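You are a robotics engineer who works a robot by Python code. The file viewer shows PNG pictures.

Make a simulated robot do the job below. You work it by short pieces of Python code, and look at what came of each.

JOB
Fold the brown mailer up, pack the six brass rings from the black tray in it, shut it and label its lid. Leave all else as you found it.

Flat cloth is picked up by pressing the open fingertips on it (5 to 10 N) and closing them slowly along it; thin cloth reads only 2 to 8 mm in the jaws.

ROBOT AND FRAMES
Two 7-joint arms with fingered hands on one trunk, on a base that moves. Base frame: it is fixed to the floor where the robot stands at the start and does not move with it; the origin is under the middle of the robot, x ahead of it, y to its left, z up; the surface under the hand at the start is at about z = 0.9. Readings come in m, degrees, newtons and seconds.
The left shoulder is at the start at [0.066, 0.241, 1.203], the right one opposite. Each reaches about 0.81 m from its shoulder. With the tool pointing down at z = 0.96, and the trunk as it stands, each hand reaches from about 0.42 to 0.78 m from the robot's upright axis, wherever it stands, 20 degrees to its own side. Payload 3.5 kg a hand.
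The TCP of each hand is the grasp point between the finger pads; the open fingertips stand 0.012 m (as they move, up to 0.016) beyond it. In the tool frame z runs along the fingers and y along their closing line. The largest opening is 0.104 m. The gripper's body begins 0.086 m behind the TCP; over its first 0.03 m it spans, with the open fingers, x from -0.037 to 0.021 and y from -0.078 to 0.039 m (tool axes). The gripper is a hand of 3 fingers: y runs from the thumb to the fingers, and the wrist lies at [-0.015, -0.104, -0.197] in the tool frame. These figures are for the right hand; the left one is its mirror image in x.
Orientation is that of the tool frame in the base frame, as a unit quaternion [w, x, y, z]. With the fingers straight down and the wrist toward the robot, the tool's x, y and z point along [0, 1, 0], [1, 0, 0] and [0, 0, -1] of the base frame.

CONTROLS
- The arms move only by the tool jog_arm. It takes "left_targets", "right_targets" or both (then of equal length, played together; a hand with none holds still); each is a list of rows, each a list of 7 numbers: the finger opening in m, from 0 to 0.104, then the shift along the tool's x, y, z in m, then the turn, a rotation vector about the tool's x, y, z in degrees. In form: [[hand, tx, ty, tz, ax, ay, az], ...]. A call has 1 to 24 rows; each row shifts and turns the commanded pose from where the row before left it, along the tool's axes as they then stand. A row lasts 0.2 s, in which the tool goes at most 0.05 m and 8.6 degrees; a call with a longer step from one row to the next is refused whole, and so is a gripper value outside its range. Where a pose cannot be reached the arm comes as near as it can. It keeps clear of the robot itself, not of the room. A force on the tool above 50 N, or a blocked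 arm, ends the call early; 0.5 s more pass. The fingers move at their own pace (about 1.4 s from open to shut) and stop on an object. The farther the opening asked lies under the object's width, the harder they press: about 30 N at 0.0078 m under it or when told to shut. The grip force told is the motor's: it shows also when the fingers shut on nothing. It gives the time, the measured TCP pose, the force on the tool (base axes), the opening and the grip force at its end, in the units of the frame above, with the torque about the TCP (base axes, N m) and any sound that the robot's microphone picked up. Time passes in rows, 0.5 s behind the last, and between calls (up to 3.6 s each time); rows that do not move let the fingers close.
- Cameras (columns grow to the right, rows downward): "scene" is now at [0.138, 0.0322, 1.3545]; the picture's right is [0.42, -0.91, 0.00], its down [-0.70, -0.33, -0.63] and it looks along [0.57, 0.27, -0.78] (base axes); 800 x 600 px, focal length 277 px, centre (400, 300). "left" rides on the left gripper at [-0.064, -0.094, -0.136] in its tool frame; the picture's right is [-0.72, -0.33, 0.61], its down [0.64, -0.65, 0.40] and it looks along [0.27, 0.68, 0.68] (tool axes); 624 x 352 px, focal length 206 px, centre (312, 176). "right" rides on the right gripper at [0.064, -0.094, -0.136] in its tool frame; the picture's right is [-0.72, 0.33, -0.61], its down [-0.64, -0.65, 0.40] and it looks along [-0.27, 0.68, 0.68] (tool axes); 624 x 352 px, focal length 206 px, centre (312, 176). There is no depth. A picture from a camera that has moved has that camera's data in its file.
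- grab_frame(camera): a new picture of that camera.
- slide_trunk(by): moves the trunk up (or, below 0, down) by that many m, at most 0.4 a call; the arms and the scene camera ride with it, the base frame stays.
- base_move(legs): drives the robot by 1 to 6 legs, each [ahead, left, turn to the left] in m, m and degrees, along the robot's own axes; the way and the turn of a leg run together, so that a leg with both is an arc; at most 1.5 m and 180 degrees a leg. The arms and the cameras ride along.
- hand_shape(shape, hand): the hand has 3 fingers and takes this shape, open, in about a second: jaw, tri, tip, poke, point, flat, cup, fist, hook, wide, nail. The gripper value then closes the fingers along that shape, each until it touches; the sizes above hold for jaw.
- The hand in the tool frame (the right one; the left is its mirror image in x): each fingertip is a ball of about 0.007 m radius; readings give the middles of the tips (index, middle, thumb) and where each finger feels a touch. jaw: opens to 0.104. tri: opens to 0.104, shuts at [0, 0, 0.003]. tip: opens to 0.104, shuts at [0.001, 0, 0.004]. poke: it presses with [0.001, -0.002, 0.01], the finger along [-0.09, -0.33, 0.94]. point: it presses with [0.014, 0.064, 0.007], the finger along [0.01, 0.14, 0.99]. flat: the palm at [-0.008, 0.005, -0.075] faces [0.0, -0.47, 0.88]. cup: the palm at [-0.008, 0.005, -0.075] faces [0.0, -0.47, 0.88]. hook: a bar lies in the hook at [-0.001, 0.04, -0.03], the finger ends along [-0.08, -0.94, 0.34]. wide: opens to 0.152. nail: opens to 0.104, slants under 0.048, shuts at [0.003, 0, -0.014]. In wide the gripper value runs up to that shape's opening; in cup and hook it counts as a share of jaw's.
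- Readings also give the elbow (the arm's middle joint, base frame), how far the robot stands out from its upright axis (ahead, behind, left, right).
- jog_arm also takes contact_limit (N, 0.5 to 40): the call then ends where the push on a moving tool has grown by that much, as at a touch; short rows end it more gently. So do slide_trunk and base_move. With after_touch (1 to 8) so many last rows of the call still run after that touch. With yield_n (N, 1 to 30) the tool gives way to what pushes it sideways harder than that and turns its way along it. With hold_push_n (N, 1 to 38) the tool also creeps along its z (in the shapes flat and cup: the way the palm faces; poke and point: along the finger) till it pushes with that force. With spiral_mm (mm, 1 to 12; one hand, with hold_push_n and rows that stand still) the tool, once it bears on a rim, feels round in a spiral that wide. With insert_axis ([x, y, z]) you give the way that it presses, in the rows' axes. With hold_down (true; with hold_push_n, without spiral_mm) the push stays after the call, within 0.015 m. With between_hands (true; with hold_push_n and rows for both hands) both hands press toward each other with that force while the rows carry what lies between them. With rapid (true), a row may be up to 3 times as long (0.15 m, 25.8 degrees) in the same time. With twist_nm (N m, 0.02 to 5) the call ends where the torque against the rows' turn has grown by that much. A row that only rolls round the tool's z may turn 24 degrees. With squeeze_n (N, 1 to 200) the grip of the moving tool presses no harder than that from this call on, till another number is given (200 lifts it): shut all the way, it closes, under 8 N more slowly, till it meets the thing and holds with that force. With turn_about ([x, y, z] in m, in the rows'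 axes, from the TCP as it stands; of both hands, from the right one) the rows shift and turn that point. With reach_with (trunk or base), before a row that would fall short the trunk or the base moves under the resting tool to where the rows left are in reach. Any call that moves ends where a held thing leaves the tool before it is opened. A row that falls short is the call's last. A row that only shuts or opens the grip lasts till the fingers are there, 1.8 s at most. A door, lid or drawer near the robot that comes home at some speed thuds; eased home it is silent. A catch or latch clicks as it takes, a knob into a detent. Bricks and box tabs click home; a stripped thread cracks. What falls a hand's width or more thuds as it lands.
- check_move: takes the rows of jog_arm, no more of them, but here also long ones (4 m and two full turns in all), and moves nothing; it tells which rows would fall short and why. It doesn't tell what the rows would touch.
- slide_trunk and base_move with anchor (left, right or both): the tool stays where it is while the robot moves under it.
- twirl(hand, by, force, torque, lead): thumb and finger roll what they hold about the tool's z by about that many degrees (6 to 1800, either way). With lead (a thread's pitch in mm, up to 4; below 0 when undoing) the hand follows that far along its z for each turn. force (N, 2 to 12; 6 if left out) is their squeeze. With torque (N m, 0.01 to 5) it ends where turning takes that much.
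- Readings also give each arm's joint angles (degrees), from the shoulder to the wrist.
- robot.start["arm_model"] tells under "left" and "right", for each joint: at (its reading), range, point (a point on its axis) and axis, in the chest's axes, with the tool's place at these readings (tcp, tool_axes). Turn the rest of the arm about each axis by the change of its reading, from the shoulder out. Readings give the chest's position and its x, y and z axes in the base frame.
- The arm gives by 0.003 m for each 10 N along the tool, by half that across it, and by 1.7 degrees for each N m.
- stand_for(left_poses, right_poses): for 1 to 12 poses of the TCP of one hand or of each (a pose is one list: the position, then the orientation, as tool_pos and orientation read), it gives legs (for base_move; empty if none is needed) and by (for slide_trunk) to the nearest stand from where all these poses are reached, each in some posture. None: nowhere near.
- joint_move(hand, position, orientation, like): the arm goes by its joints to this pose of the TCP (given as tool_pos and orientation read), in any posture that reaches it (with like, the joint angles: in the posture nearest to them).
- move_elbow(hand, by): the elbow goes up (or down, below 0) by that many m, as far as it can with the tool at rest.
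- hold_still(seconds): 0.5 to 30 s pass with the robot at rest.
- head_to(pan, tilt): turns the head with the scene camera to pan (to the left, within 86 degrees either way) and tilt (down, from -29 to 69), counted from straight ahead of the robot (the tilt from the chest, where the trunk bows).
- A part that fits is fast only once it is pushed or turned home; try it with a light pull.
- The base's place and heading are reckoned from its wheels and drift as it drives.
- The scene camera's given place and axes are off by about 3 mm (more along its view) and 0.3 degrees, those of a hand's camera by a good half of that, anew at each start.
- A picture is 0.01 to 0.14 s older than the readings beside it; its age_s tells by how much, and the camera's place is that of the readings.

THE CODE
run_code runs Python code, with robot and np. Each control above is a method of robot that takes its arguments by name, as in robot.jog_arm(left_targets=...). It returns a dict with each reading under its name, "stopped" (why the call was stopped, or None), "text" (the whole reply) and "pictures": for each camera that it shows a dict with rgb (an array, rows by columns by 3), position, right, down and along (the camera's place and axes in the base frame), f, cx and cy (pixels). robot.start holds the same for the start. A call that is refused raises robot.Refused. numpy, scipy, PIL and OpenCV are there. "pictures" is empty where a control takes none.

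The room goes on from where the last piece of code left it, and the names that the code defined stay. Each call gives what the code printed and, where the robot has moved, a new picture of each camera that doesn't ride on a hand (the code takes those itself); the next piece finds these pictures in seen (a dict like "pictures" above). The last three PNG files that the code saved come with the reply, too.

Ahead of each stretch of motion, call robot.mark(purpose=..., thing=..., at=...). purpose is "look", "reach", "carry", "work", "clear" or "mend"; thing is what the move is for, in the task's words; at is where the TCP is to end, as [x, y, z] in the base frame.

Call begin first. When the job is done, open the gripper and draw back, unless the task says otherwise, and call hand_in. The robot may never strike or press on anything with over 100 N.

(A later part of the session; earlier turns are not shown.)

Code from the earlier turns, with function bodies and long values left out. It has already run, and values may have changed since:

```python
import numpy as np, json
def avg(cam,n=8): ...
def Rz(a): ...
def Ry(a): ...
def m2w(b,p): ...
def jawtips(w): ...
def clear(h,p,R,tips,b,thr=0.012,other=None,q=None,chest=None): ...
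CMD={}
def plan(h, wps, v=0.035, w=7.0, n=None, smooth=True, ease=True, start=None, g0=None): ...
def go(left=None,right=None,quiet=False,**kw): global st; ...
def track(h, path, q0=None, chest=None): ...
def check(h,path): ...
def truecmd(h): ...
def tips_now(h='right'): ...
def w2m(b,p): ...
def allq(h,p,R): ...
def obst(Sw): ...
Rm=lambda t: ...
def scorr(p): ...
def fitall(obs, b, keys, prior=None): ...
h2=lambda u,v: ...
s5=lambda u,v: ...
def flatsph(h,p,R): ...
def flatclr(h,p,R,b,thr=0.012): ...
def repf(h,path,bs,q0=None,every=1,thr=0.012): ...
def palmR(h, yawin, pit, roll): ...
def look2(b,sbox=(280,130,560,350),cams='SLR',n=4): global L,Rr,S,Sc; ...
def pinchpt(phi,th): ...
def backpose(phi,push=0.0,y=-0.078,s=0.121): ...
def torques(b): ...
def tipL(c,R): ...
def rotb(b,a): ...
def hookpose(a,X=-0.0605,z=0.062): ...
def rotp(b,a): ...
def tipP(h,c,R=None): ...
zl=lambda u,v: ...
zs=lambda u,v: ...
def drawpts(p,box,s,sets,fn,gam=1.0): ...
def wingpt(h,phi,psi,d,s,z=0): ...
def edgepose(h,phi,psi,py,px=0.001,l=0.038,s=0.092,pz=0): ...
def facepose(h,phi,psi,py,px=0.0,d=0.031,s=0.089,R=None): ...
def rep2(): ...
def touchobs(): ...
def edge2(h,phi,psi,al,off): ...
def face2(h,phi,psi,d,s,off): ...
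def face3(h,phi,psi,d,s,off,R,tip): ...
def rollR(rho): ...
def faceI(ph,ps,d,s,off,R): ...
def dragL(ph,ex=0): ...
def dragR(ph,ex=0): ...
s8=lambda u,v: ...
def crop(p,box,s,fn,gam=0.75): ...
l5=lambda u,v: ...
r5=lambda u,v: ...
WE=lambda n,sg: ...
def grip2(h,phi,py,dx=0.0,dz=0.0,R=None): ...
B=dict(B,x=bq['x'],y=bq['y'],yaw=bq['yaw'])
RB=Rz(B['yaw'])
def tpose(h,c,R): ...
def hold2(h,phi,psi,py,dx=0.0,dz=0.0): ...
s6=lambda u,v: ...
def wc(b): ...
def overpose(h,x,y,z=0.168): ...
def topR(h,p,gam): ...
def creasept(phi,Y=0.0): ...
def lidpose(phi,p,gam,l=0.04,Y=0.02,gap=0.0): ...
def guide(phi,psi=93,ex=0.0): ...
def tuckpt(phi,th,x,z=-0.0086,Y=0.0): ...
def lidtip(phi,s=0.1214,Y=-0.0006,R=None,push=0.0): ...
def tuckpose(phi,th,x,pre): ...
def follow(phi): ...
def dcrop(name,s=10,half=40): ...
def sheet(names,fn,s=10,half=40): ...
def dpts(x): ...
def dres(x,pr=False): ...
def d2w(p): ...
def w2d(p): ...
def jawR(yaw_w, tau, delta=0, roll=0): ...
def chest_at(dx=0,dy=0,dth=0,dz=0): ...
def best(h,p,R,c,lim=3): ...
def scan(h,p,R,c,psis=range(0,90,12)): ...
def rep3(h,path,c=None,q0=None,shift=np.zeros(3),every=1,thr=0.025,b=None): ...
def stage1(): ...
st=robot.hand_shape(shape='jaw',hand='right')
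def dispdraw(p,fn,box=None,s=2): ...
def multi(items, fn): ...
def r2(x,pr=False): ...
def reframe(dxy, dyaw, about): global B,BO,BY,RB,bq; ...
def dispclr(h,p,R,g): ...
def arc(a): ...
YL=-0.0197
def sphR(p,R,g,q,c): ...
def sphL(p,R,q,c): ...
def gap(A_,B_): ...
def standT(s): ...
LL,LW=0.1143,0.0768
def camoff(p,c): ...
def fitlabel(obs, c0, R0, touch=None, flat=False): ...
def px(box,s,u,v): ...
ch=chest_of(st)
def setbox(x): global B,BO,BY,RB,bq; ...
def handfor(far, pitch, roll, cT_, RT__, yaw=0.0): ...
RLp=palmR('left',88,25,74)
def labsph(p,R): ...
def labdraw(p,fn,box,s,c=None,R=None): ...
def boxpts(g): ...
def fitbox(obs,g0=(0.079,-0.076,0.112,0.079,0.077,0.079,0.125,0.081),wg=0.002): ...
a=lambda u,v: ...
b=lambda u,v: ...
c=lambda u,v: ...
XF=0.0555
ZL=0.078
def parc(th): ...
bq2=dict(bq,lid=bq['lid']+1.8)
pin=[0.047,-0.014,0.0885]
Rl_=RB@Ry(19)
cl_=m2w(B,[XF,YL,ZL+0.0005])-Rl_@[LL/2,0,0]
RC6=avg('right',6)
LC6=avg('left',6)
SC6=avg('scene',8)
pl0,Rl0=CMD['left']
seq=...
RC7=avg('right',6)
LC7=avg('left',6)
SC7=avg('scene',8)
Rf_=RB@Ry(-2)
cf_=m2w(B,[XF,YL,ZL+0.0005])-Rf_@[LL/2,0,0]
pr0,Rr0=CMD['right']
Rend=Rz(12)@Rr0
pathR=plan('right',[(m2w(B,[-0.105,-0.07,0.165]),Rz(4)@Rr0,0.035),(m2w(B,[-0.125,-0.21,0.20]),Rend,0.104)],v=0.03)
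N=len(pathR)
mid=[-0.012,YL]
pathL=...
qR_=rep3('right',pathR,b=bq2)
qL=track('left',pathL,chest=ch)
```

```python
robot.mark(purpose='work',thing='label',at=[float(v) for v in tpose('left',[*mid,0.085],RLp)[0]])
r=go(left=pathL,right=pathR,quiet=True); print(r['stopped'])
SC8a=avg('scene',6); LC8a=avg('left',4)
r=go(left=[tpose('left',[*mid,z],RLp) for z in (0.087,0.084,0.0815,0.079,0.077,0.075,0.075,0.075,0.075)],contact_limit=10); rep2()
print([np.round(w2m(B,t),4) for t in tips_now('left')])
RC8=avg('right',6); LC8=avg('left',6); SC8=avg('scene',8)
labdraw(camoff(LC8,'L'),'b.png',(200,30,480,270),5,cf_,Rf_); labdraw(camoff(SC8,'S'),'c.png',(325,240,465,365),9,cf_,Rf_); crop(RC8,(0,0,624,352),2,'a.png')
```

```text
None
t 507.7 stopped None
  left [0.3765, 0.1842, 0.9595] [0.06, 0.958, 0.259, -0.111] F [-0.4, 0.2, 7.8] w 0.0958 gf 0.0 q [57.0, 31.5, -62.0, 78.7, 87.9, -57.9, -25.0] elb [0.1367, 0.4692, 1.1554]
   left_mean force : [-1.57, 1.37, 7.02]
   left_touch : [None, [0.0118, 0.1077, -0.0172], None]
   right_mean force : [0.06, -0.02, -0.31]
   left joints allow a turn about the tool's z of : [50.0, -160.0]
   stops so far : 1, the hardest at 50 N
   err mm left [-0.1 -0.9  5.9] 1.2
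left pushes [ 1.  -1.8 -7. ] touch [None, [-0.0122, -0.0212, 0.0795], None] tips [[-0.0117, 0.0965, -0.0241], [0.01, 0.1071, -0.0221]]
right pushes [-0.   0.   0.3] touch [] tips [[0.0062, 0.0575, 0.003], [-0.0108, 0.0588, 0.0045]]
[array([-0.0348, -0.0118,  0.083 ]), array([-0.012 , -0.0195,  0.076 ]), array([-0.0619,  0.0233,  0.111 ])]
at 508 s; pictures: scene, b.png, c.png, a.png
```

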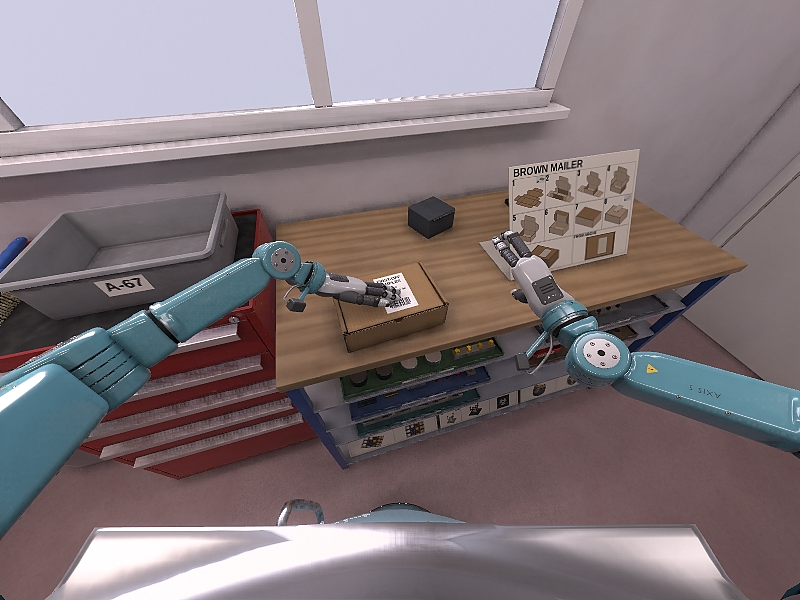

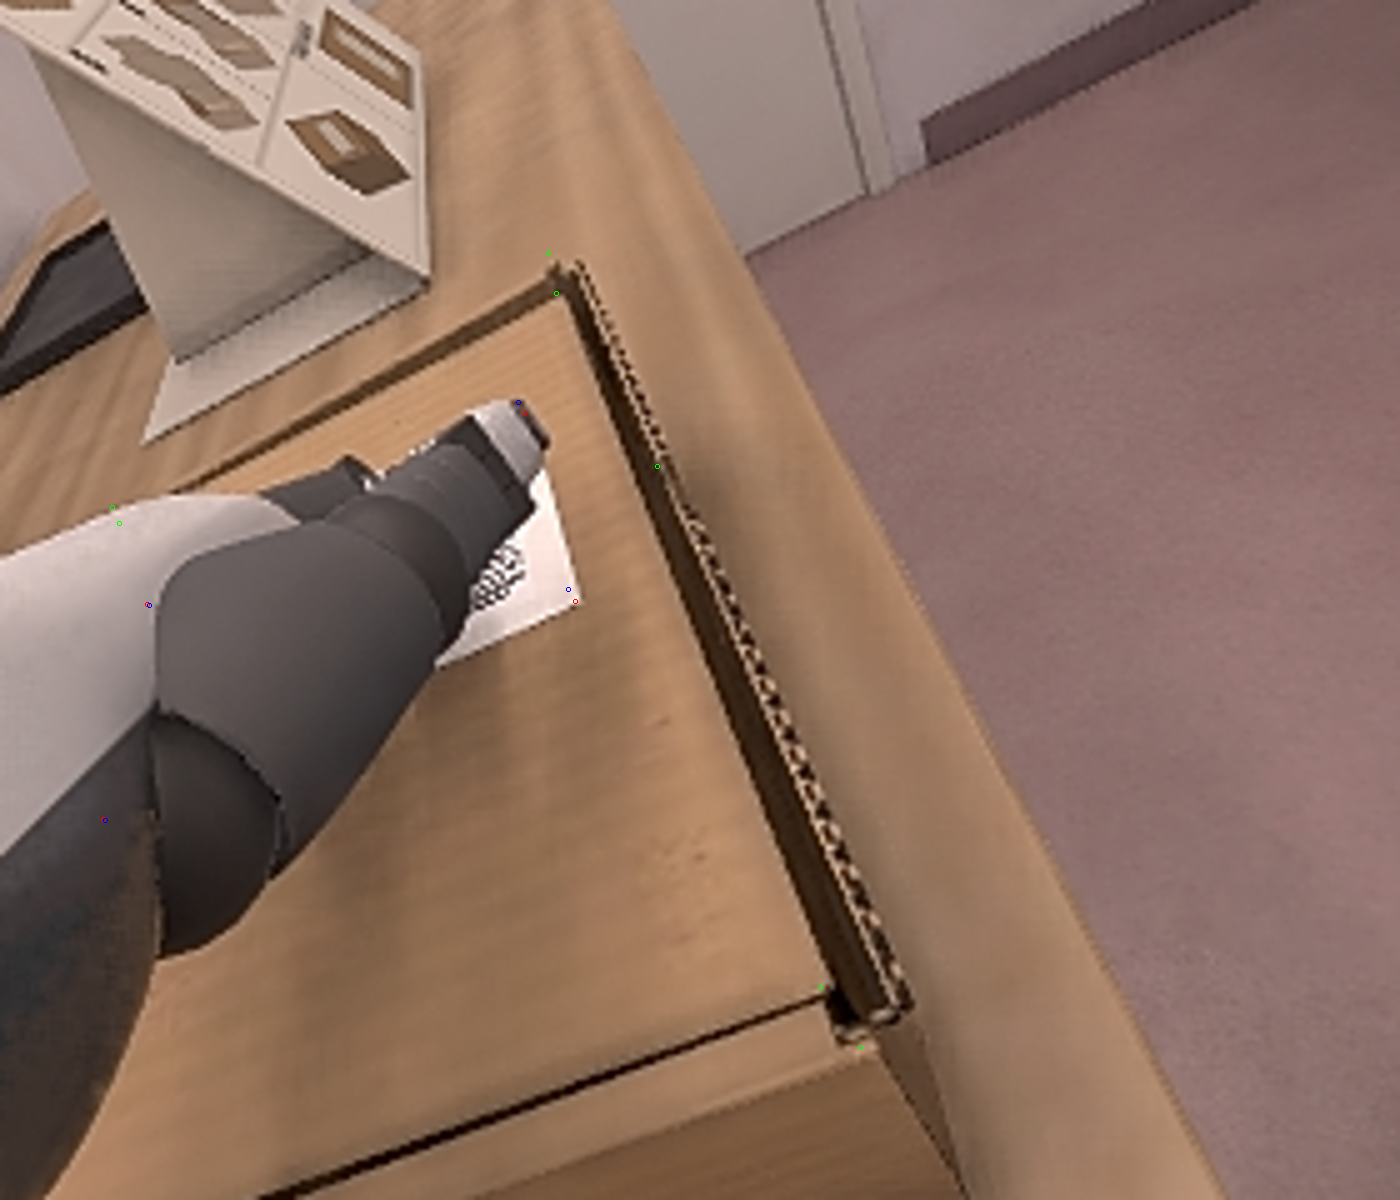

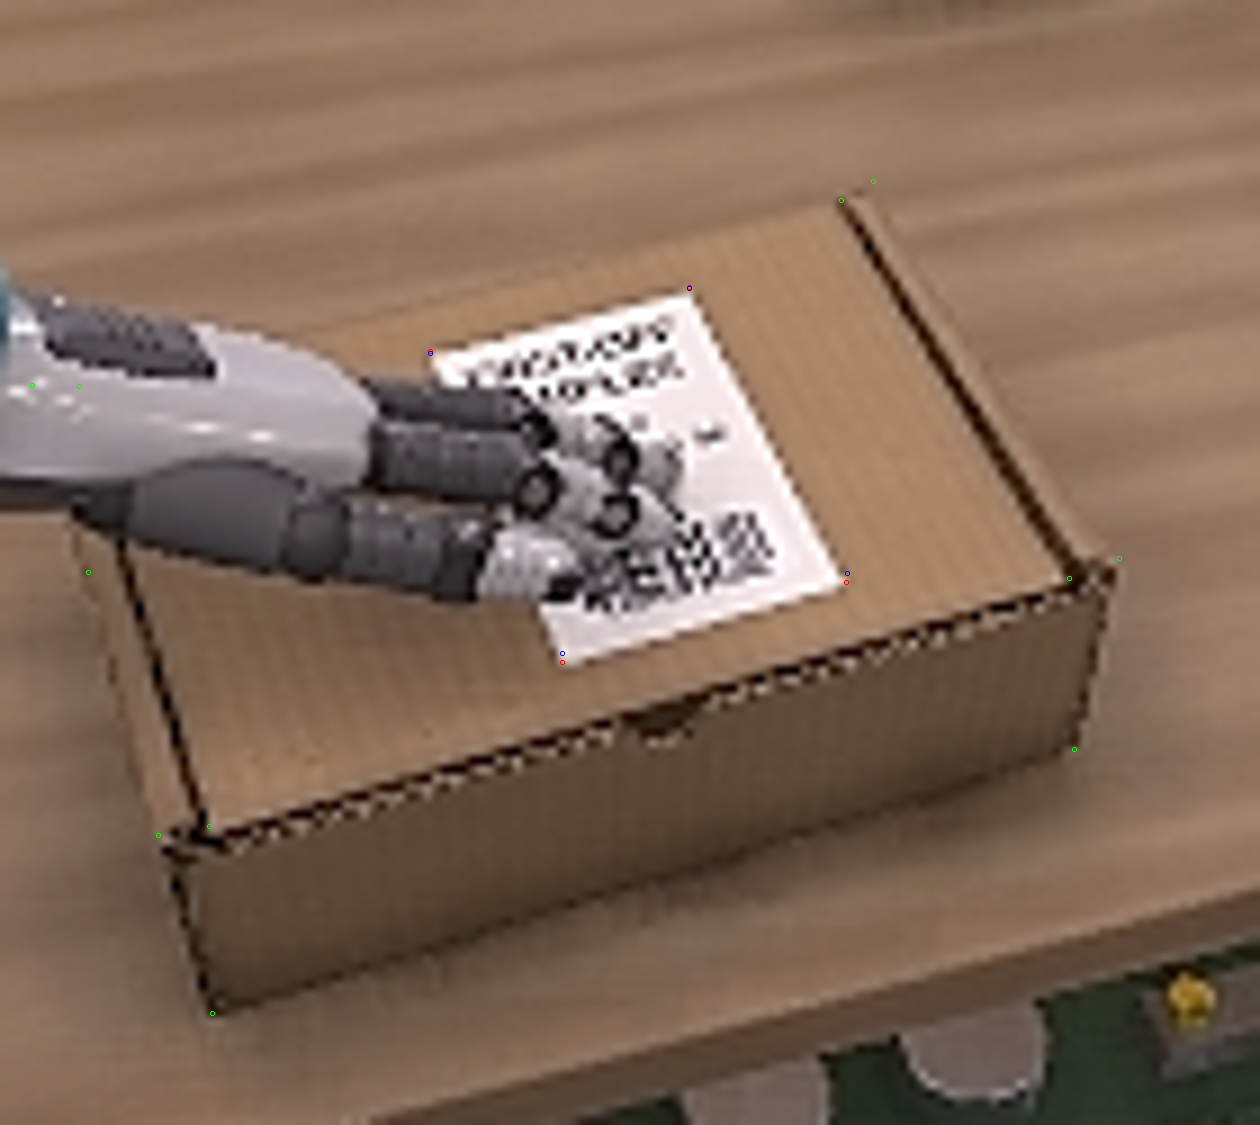

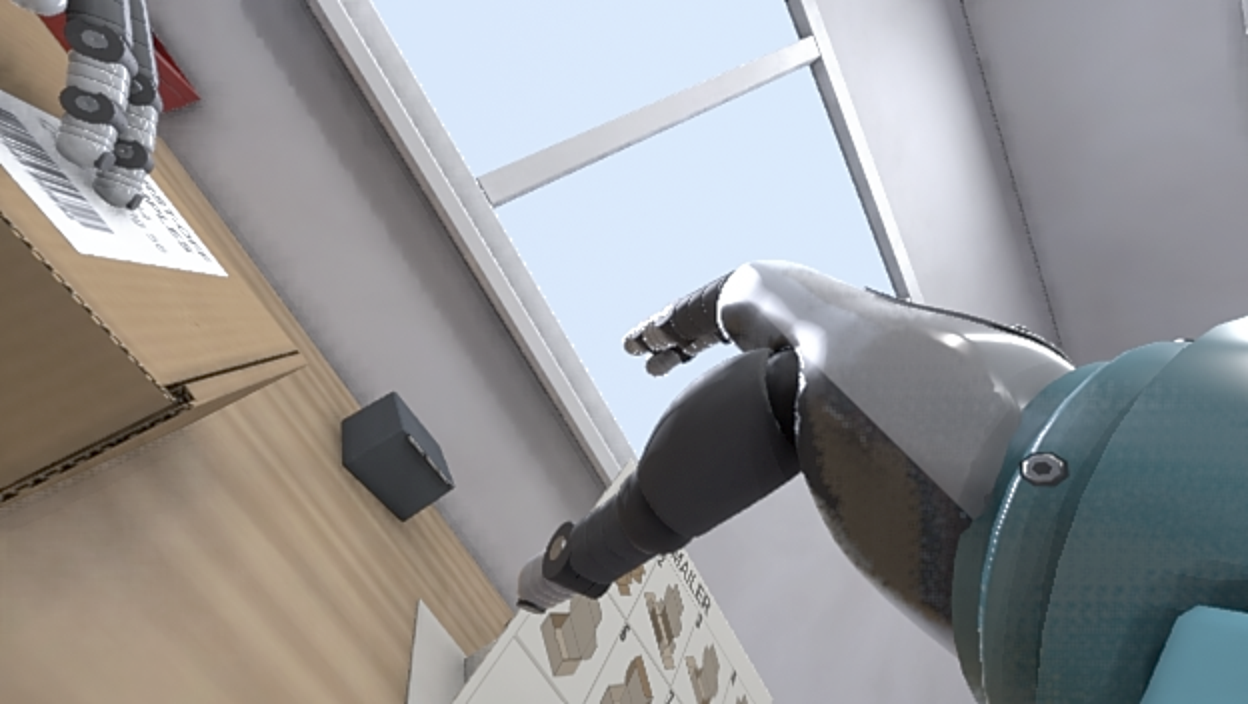

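```python
def zrub(X,F=6.0): return 0.075+(7-F)*0.0013+(X+0.012)*0.04
robot.mark(purpose='work',thing='label',at=[float(v) for v in tpose('left',[0.004,YL,zrub(0.004)],RLp)[0]])
pts=[[*mid,0.0725],[*mid,0.0705],[*mid,0.0705],[*mid,0.0705],[*mid,0.0735],[-0.009,YL,zrub(-0.009)],[-0.003,YL,zrub(-0.003)],[0.004,YL,zrub(0.004)],[0.004,YL,zrub(0.004)],[0.004,YL,zrub(0.004)]]
r=go(left=[tpose('left',x,RLp) for x in pts],contact_limit=9); rep2()
RC9=avg('right',6); SC9=avg('scene',8)
labdraw(camoff(SC9,'S'),'c.png',(325,240,465,365),9,cf_,Rf_)
multi([(RC8,(0,0,160,220),5,0.9),(RC9,(0,0,160,220),5,0.9)],'a.png')
```

```text
t 510.4 stopped None
  left [0.3906, 0.1888, 0.9608] [0.062, 0.96, 0.251, -0.109] F [-4.7, -1.0, 8.6] w 0.0958 gf 0.1 q [58.1, 29.5, -60.9, 73.6, 89.9, -59.5, -29.7] elb [0.1448, 0.4599, 1.1555]
   left_mean force : [-5.13, -0.85, 8.93]
   left_touch : [None, [0.0112, 0.1048, -0.0135], None]
   right_mean force : [0.16, -0.01, -0.01]
   left joints allow a turn about the tool's z of : [40.0, -160.0]
   stops so far : 1, the hardest at 50 N
   err mm left [-0.9 -2.1  5.3] 1.9
left pushes [ 5.1 -1.1 -8.9] touch [None, [-0.001, -0.0199, 0.0779], None] tips [[-0.0117, 0.0965, -0.0241], [0.0091, 0.1048, -0.0184]]
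right pushes [-0.1  0.1  0. ] touch [] tips [[0.0062, 0.0575, 0.003], [-0.0108, 0.0588, 0.0045]]
at 510 s; pictures: scene, c.png, a.png
```

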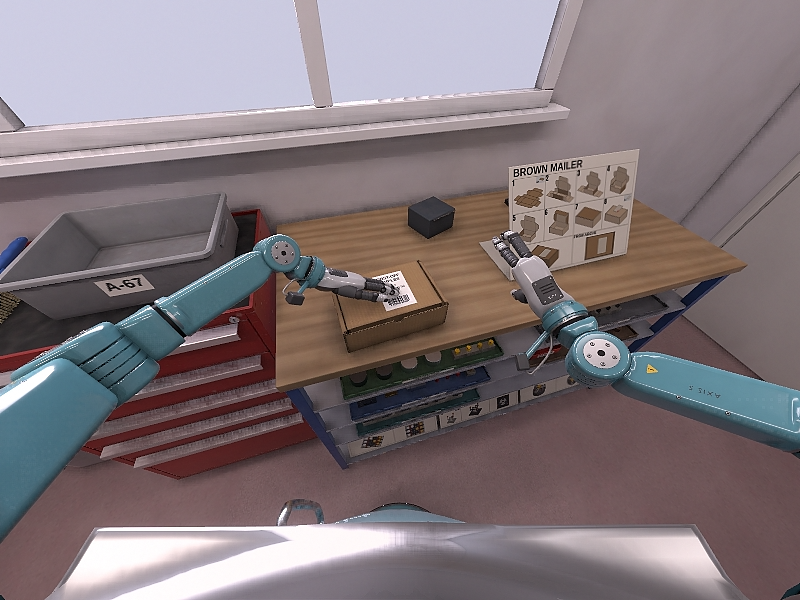

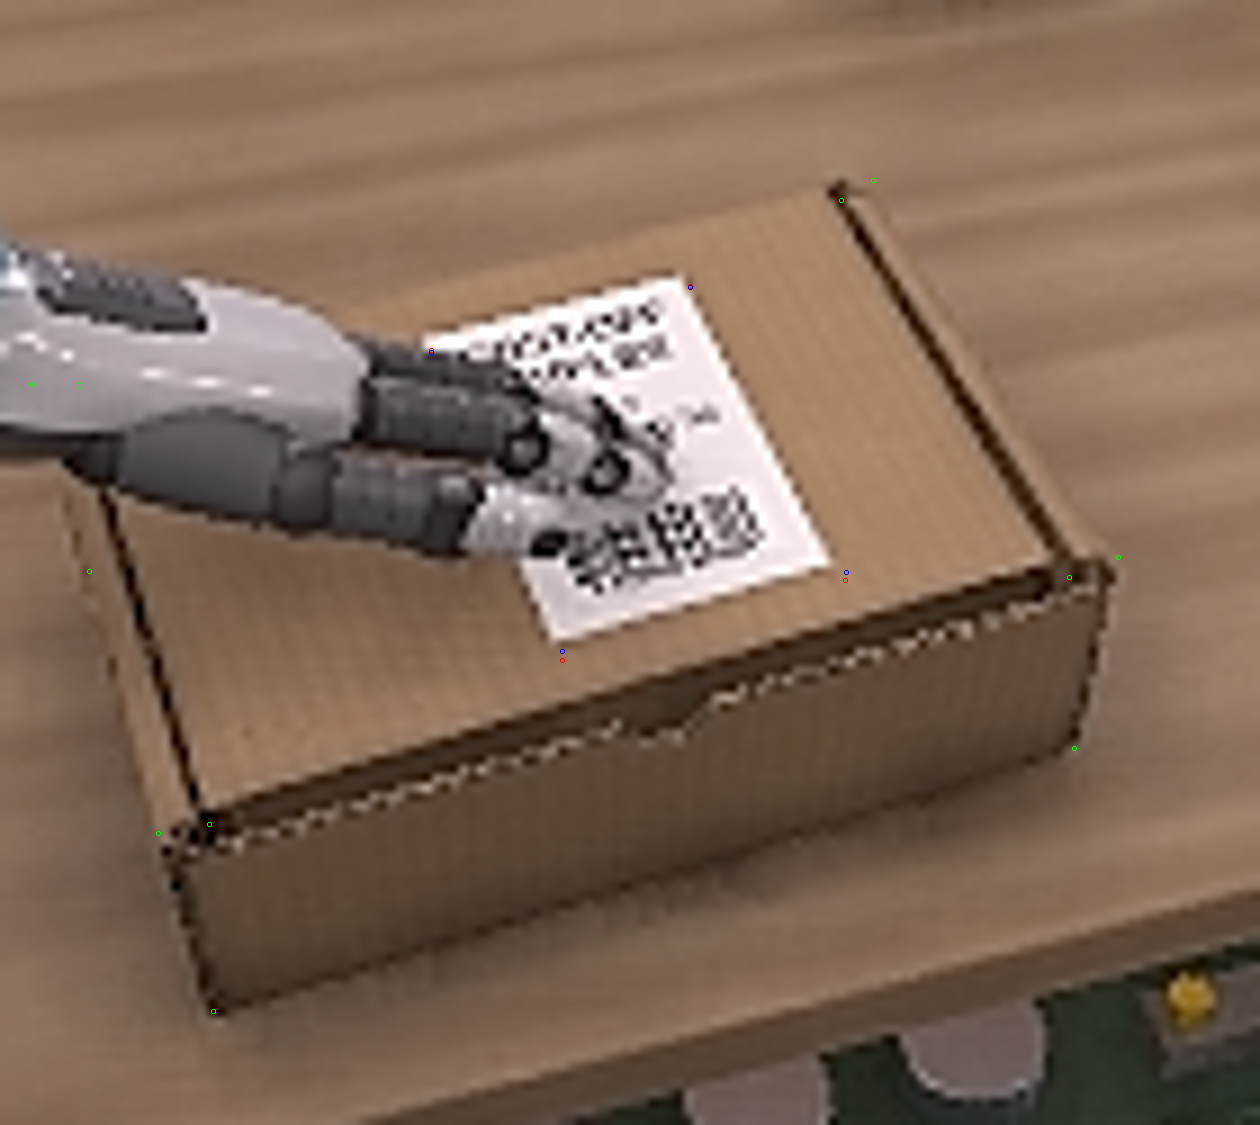

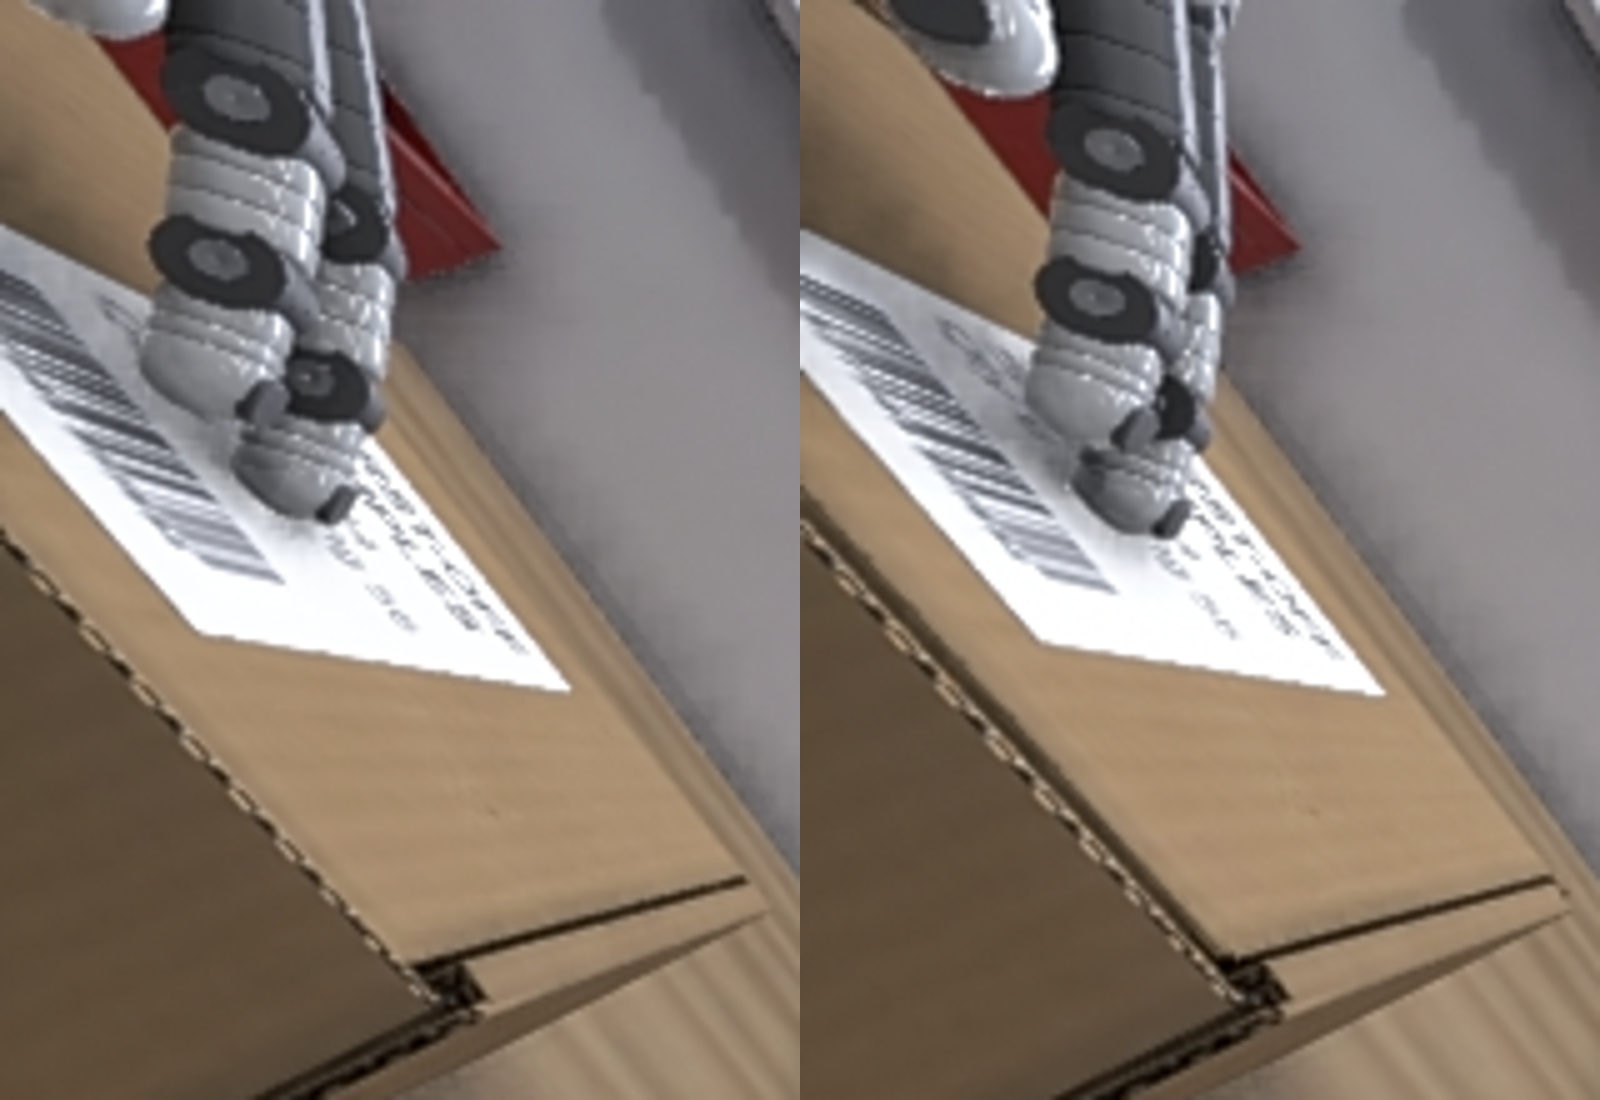

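```python
robot.mark(purpose='mend',thing='mailer lid',at=[float(v) for v in tpose('left',[-0.015,YL,0.076],RLp)[0]])
pts=[[0.0,YL,0.0768],[-0.006,YL,0.0765],[-0.012,YL,0.0762],[-0.015,YL,0.076],[-0.015,YL,0.076],[-0.015,YL,0.076]]
r=go(left=[tpose('left',x,RLp) for x in pts],contact_limit=12); rep2()
RC10=avg('right',6); SC10=avg('scene',8)
labdraw(camoff(SC10,'S'),'c.png',(325,240,465,365),9,cf_,Rf_)
multi([(RC8,(0,0,160,220),5,0.9),(RC10,(0,0,160,220),5,0.9)],'a.png')
```

```text
t 512.2 stopped None
  left [0.3784, 0.1828, 0.9596] [0.061, 0.956, 0.264, -0.109] F [2.9, 0.7, 7.3] w 0.0958 gf 0.0 q [56.8, 31.6, -61.6, 79.7, 86.8, -57.6, -23.5] elb [0.1391, 0.4683, 1.1552]
   left_mean force : [2.51, 1.73, 7.25]
   left_touch : [None, [0.0161, 0.1066, -0.018], None]
   right_mean force : [-0.4, 0.19, -0.22]
   left joints allow a turn about the tool's z of : [50.0, -160.0]
   stops so far : 1, the hardest at 50 N
   err mm left [ 4.6 -1.2  5. ] 1.4
left pushes [-3.  -0.7 -7.2] touch [None, [-0.0058, -0.0209, 0.0795], None] tips [[-0.0117, 0.0965, -0.0241], [0.0145, 0.1073, -0.021]]
right pushes [ 0.3 -0.3  0.2] touch [] tips [[0.0062, 0.0575, 0.003], [-0.0108, 0.0588, 0.0045]]
at 512 s; pictures: scene, c.png, a.png
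```

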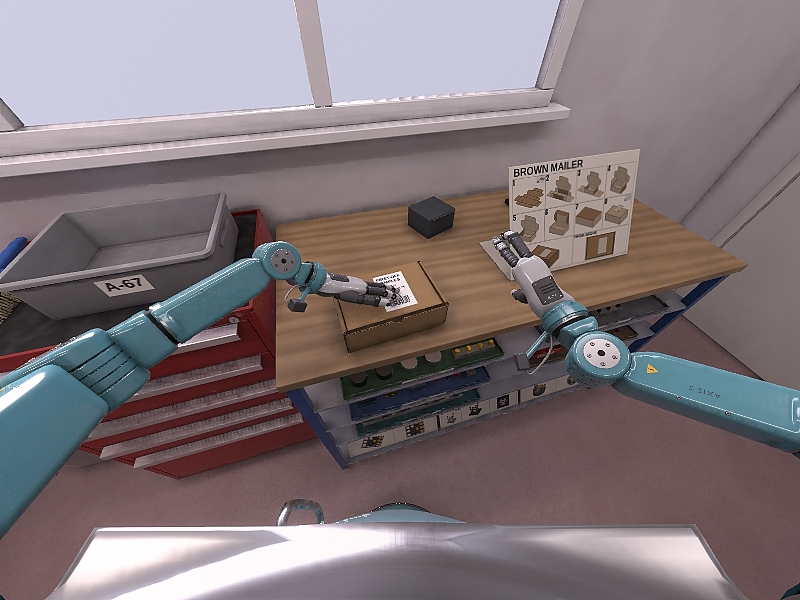

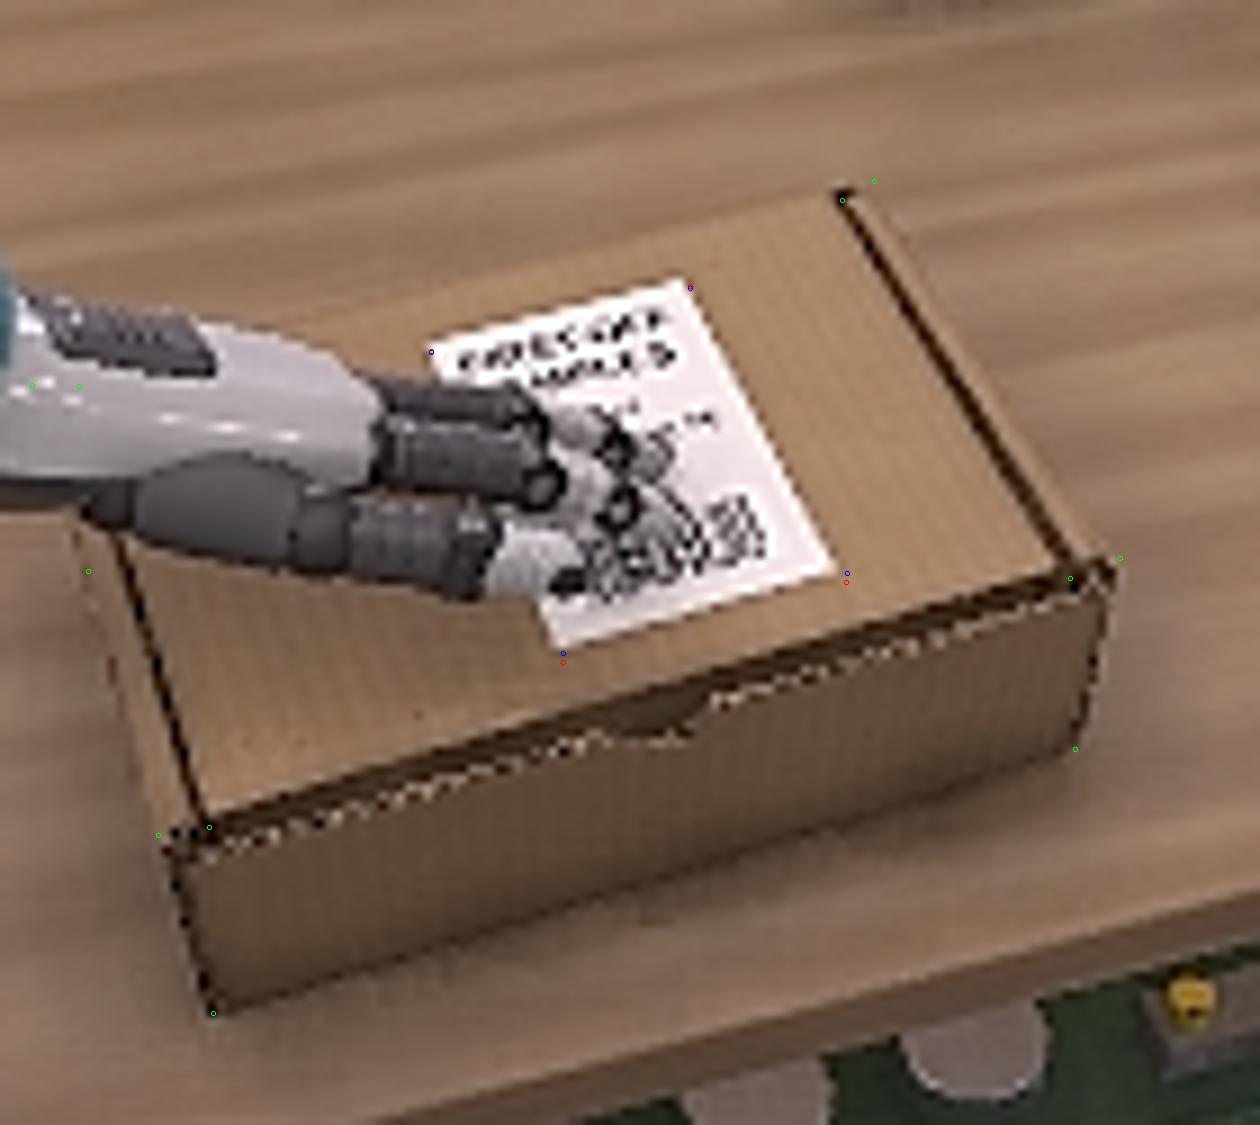

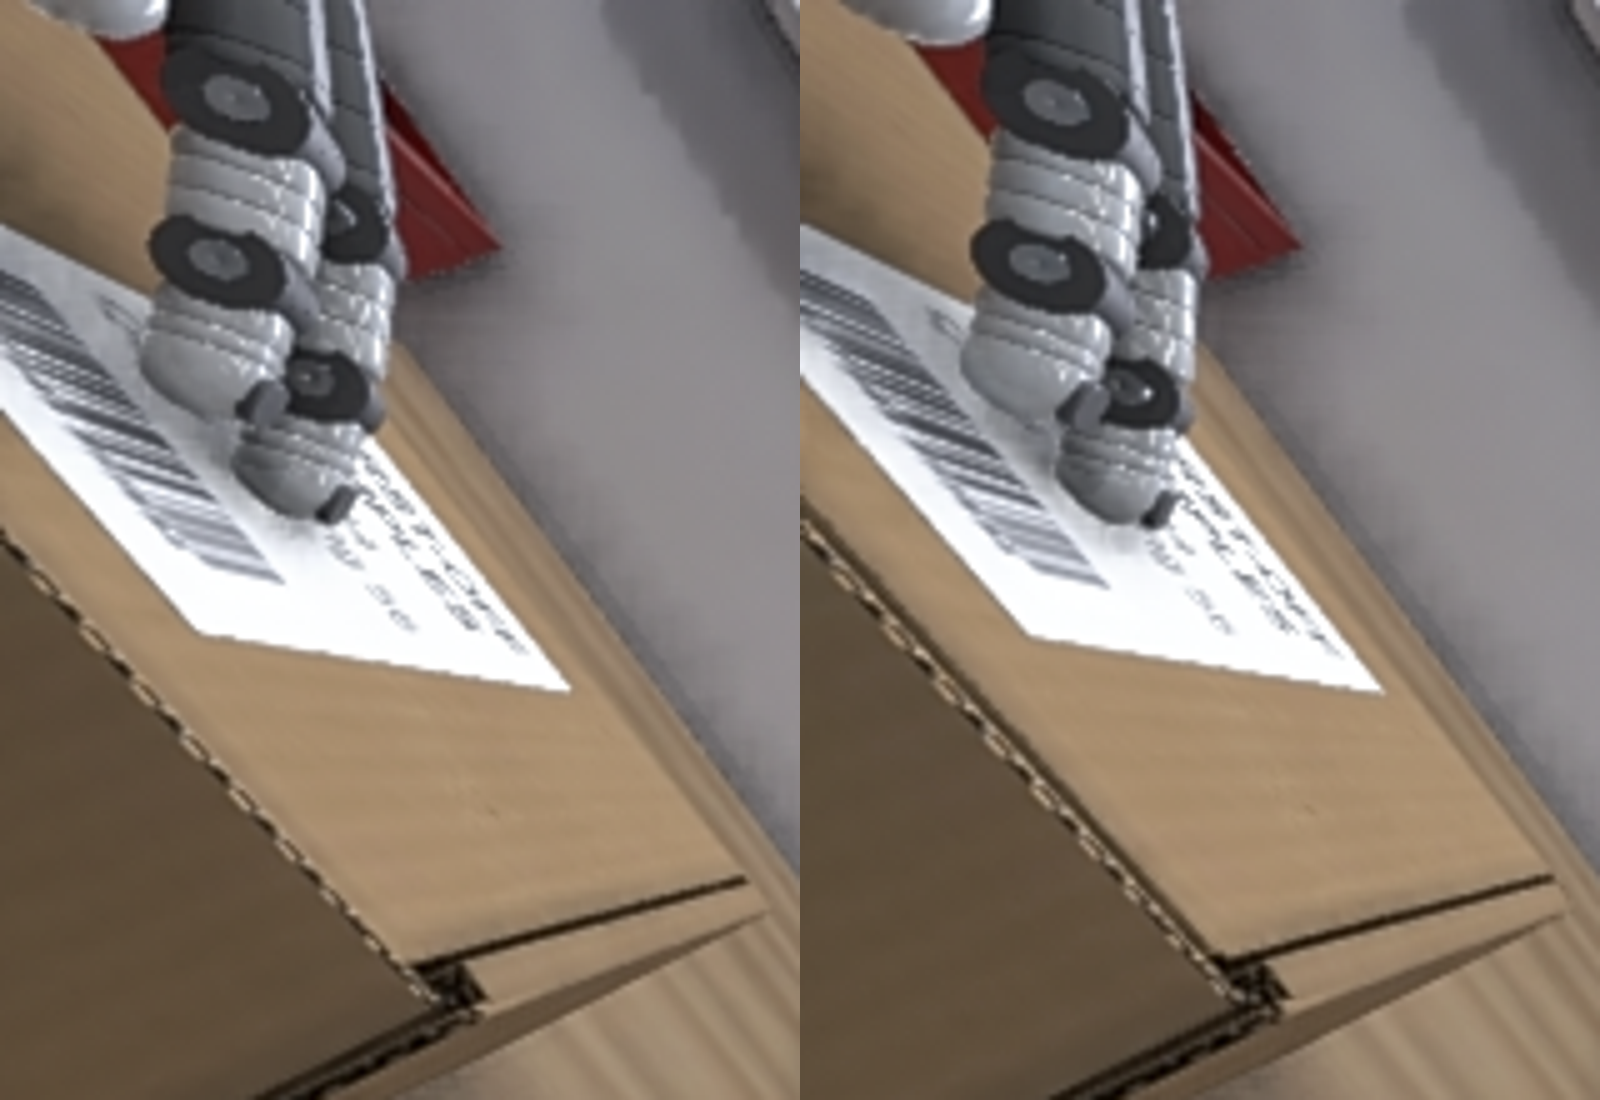

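```python
robot.mark(purpose='mend',thing='mailer lid',at=[float(v) for v in tpose('left',[-0.028,YL,0.0725],RLp)[0]])
pts=[[-0.017,YL,0.074],[-0.021,YL,0.073],[-0.025,YL,0.0727],[-0.028,YL,0.0725],[-0.028,YL,0.0725],[-0.028,YL,0.0725]]
r=go(left=[tpose('left',x,RLp) for x in pts],contact_limit=9); rep2()
RC10=avg('right',6); SC10=avg('scene',8)
labdraw(camoff(SC10,'S'),'c.png',(325,240,465,365),9,cf_,Rf_)
multi([(RC8,(0,0,160,220),5,0.9),(RC10,(0,0,160,220),5,0.9)],'a.png')
```

```text
t 514.0 stopped None
  left [0.3677, 0.1795, 0.9604] [0.068, 0.955, 0.269, -0.108] F [4.6, 0.8, 10.3] w 0.0958 gf 0.1 q [56.4, 33.3, -63.3, 83.4, 86.2, -55.2, -20.7] elb [0.1319, 0.4775, 1.1533]
   left_mean force : [4.42, 2.05, 9.49]
   left_touch : [None, [0.0126, 0.1065, -0.0165], None]
   right_mean force : [-0.1, 0.12, -0.06]
   left joints allow a turn about the tool's z of : [60.0, -170.0]
   stops so far : 1, the hardest at 50 N
   err mm left [6.  0.2 9.3] 2.3
left pushes [-4.9 -0.3 -9.5] touch [None, [-0.0195, -0.0201, 0.0809], None] tips [[-0.0117, 0.0965, -0.0241], [0.0115, 0.107, -0.0201]]
right pushes [ 0.1 -0.1  0.1] touch [] tips [[0.0062, 0.0575, 0.003], [-0.0108, 0.0588, 0.0045]]
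at 514 s; pictures: scene, c.png, a.png
```

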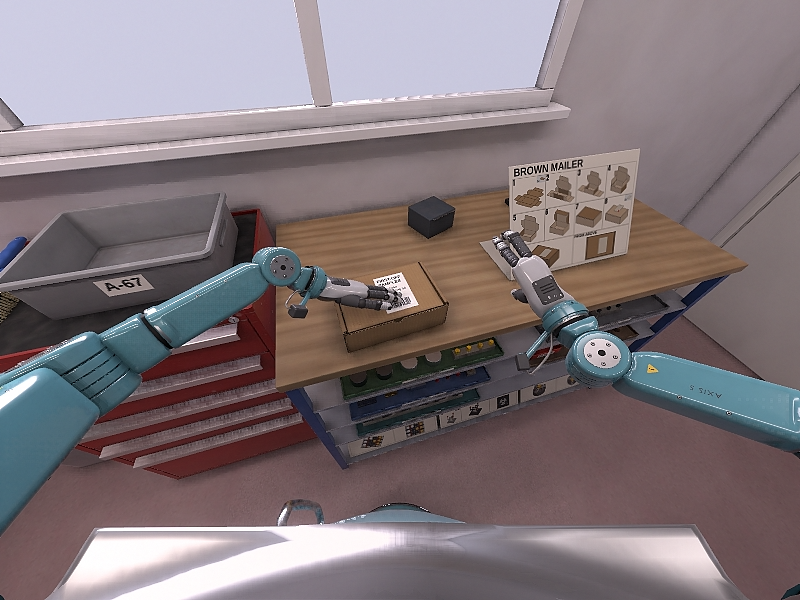

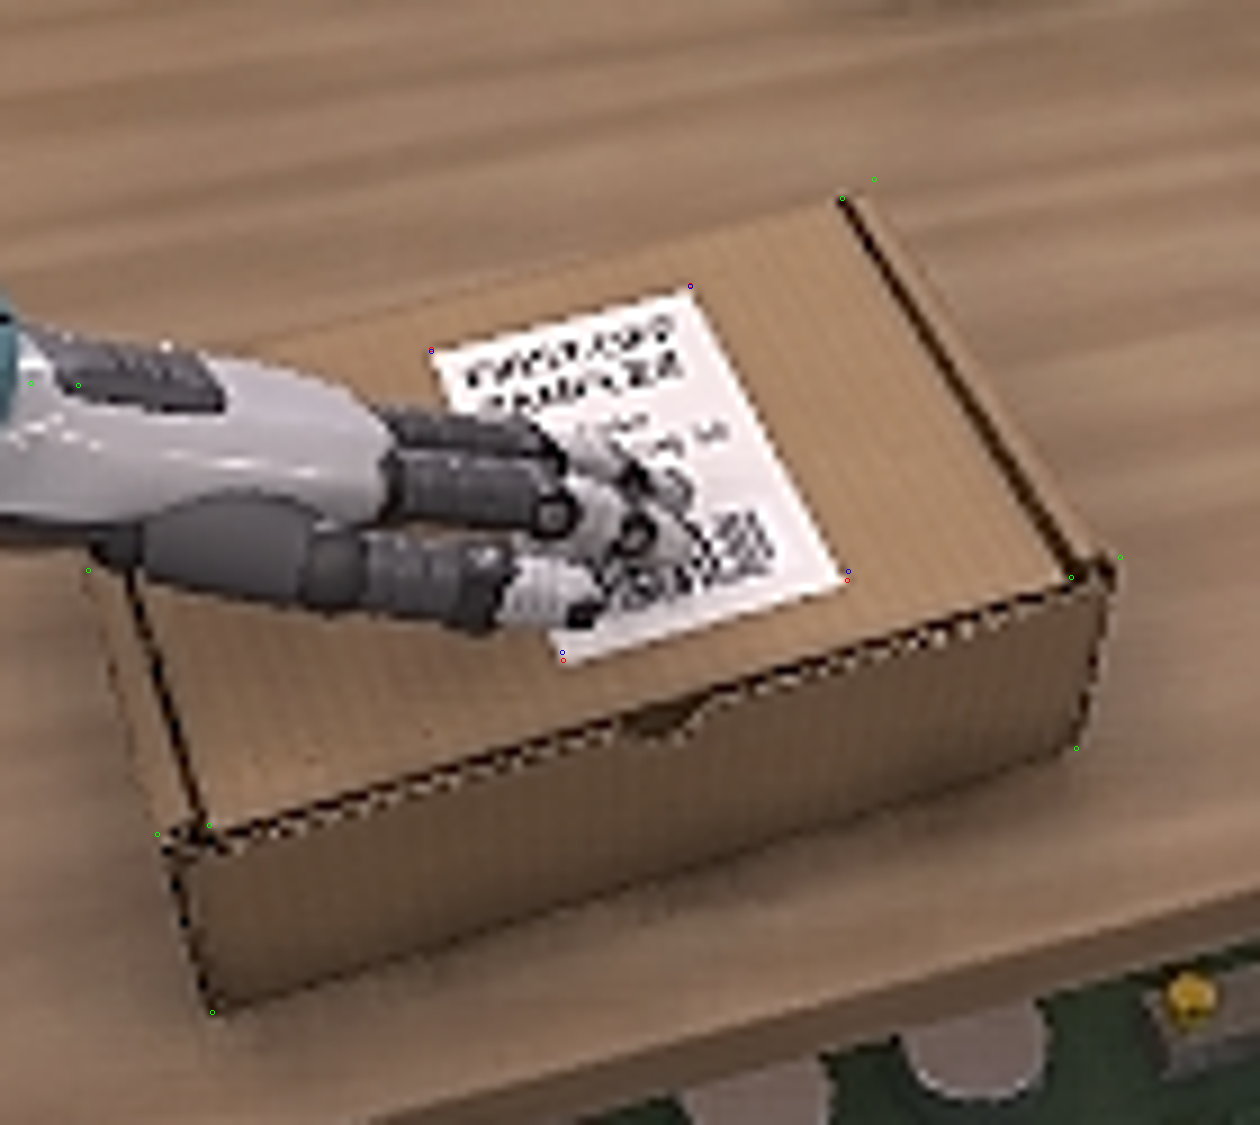

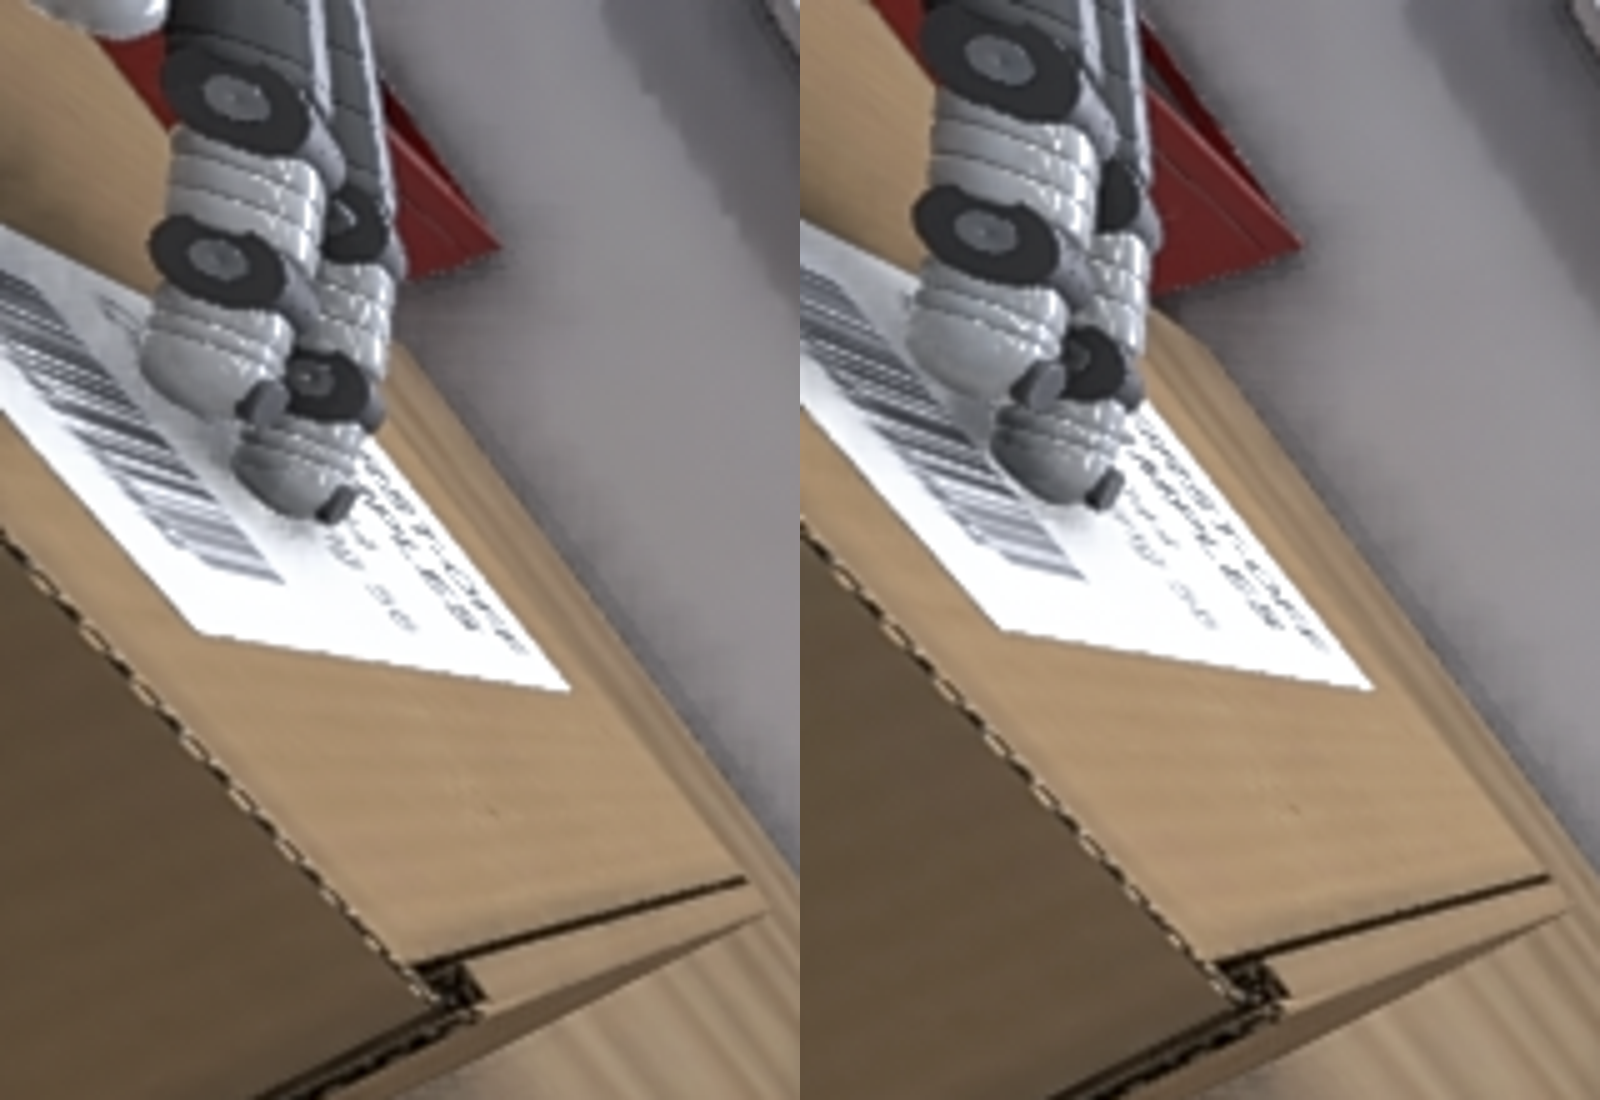

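```python
def zs(X): return 0.0768+(X+0.015)*0.035
def lane(Y,Yfrom):
    hop=[[-0.028,Yfrom+(Y-Yfrom)*0.25,0.099],[0.002,Yfrom+(Y-Yfrom)*0.6,0.101],[0.032,Yfrom+(Y-Yfrom)*0.9,0.099],[0.046,Y,0.093],[0.048,Y,0.086],[0.048,Y,0.0815],[0.046,Y,zs(0.046)]]
    return hop+[[X,Y,zs(X)] for X in np.linspace(0.038,-0.046,8)]+[[-0.048,Y,0.082],[-0.045,Y,0.093]]
YR,YLf=YL-0.024,YL+0.024
pts=[[-0.035,YL,0.0745],[-0.043,YL,zs(-0.043)],[-0.048,YL,0.082],[-0.045,YL,0.093]]+lane(YR,YL)
pathL=[tpose('left',x,RLp) for x in pts]; check('left',pathL)
print(flatclr('left',*tpose('left',[-0.043,YR,0.083],RLp)[:2],bq2,0.012))
robot.mark(purpose='work',thing='label',at=[float(v) for v in pathL[-1][0]])
r=go(left=pathL); rep2()
RC11=avg('right',6); SC11=avg('scene',8)
labdraw(camoff(SC11,'S'),'c.png',(325,240,465,365),9,cf_,Rf_)
multi([(RC8,(0,0,160,220),5,0.9),(RC11,(0,0,160,220),5,0.9)],'a.png')
```

```text
check left every row is in reach
left fingertips at the last pose, as now bent (base frame): [[0.398, 0.066, 1.001], [0.422, 0.068, 0.992], [0.359, 0.089, 1.03]]
['fing-lid:-6', 'fing-tuck:11']
t 518.7 stopped None
  left [0.3534, 0.1507, 0.9715] [0.049, 0.957, 0.261, -0.116] F [-0.5, -0.1, 0.5] w 0.0958 gf 0.0 q [58.3, 30.7, -64.7, 86.6, 82.3, -58.0, -13.3] elb [0.1445, 0.4627, 1.1568]
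   left_touch : [None, [0.0109, 0.0964, -0.0048], None]
   left joints allow a turn about the tool's z of : [70.0, -170.0]
   stops so far : 1, the hardest at 50 N
   err mm left [-1.1 -0.1 -0.1] 0.3
left pushes [ 0.5 -0.1 -0.5] touch [None, [-0.0513, -0.0344, 0.0767], None] tips [[-0.0117, 0.0965, -0.0241], [0.009, 0.0968, -0.011]]
right pushes [-0.   0.5 -0.2] touch [] tips [[0.0062, 0.0575, 0.003], [-0.0108, 0.0588, 0.0045]]
at 519 s; pictures: scene, c.png, a.png
```

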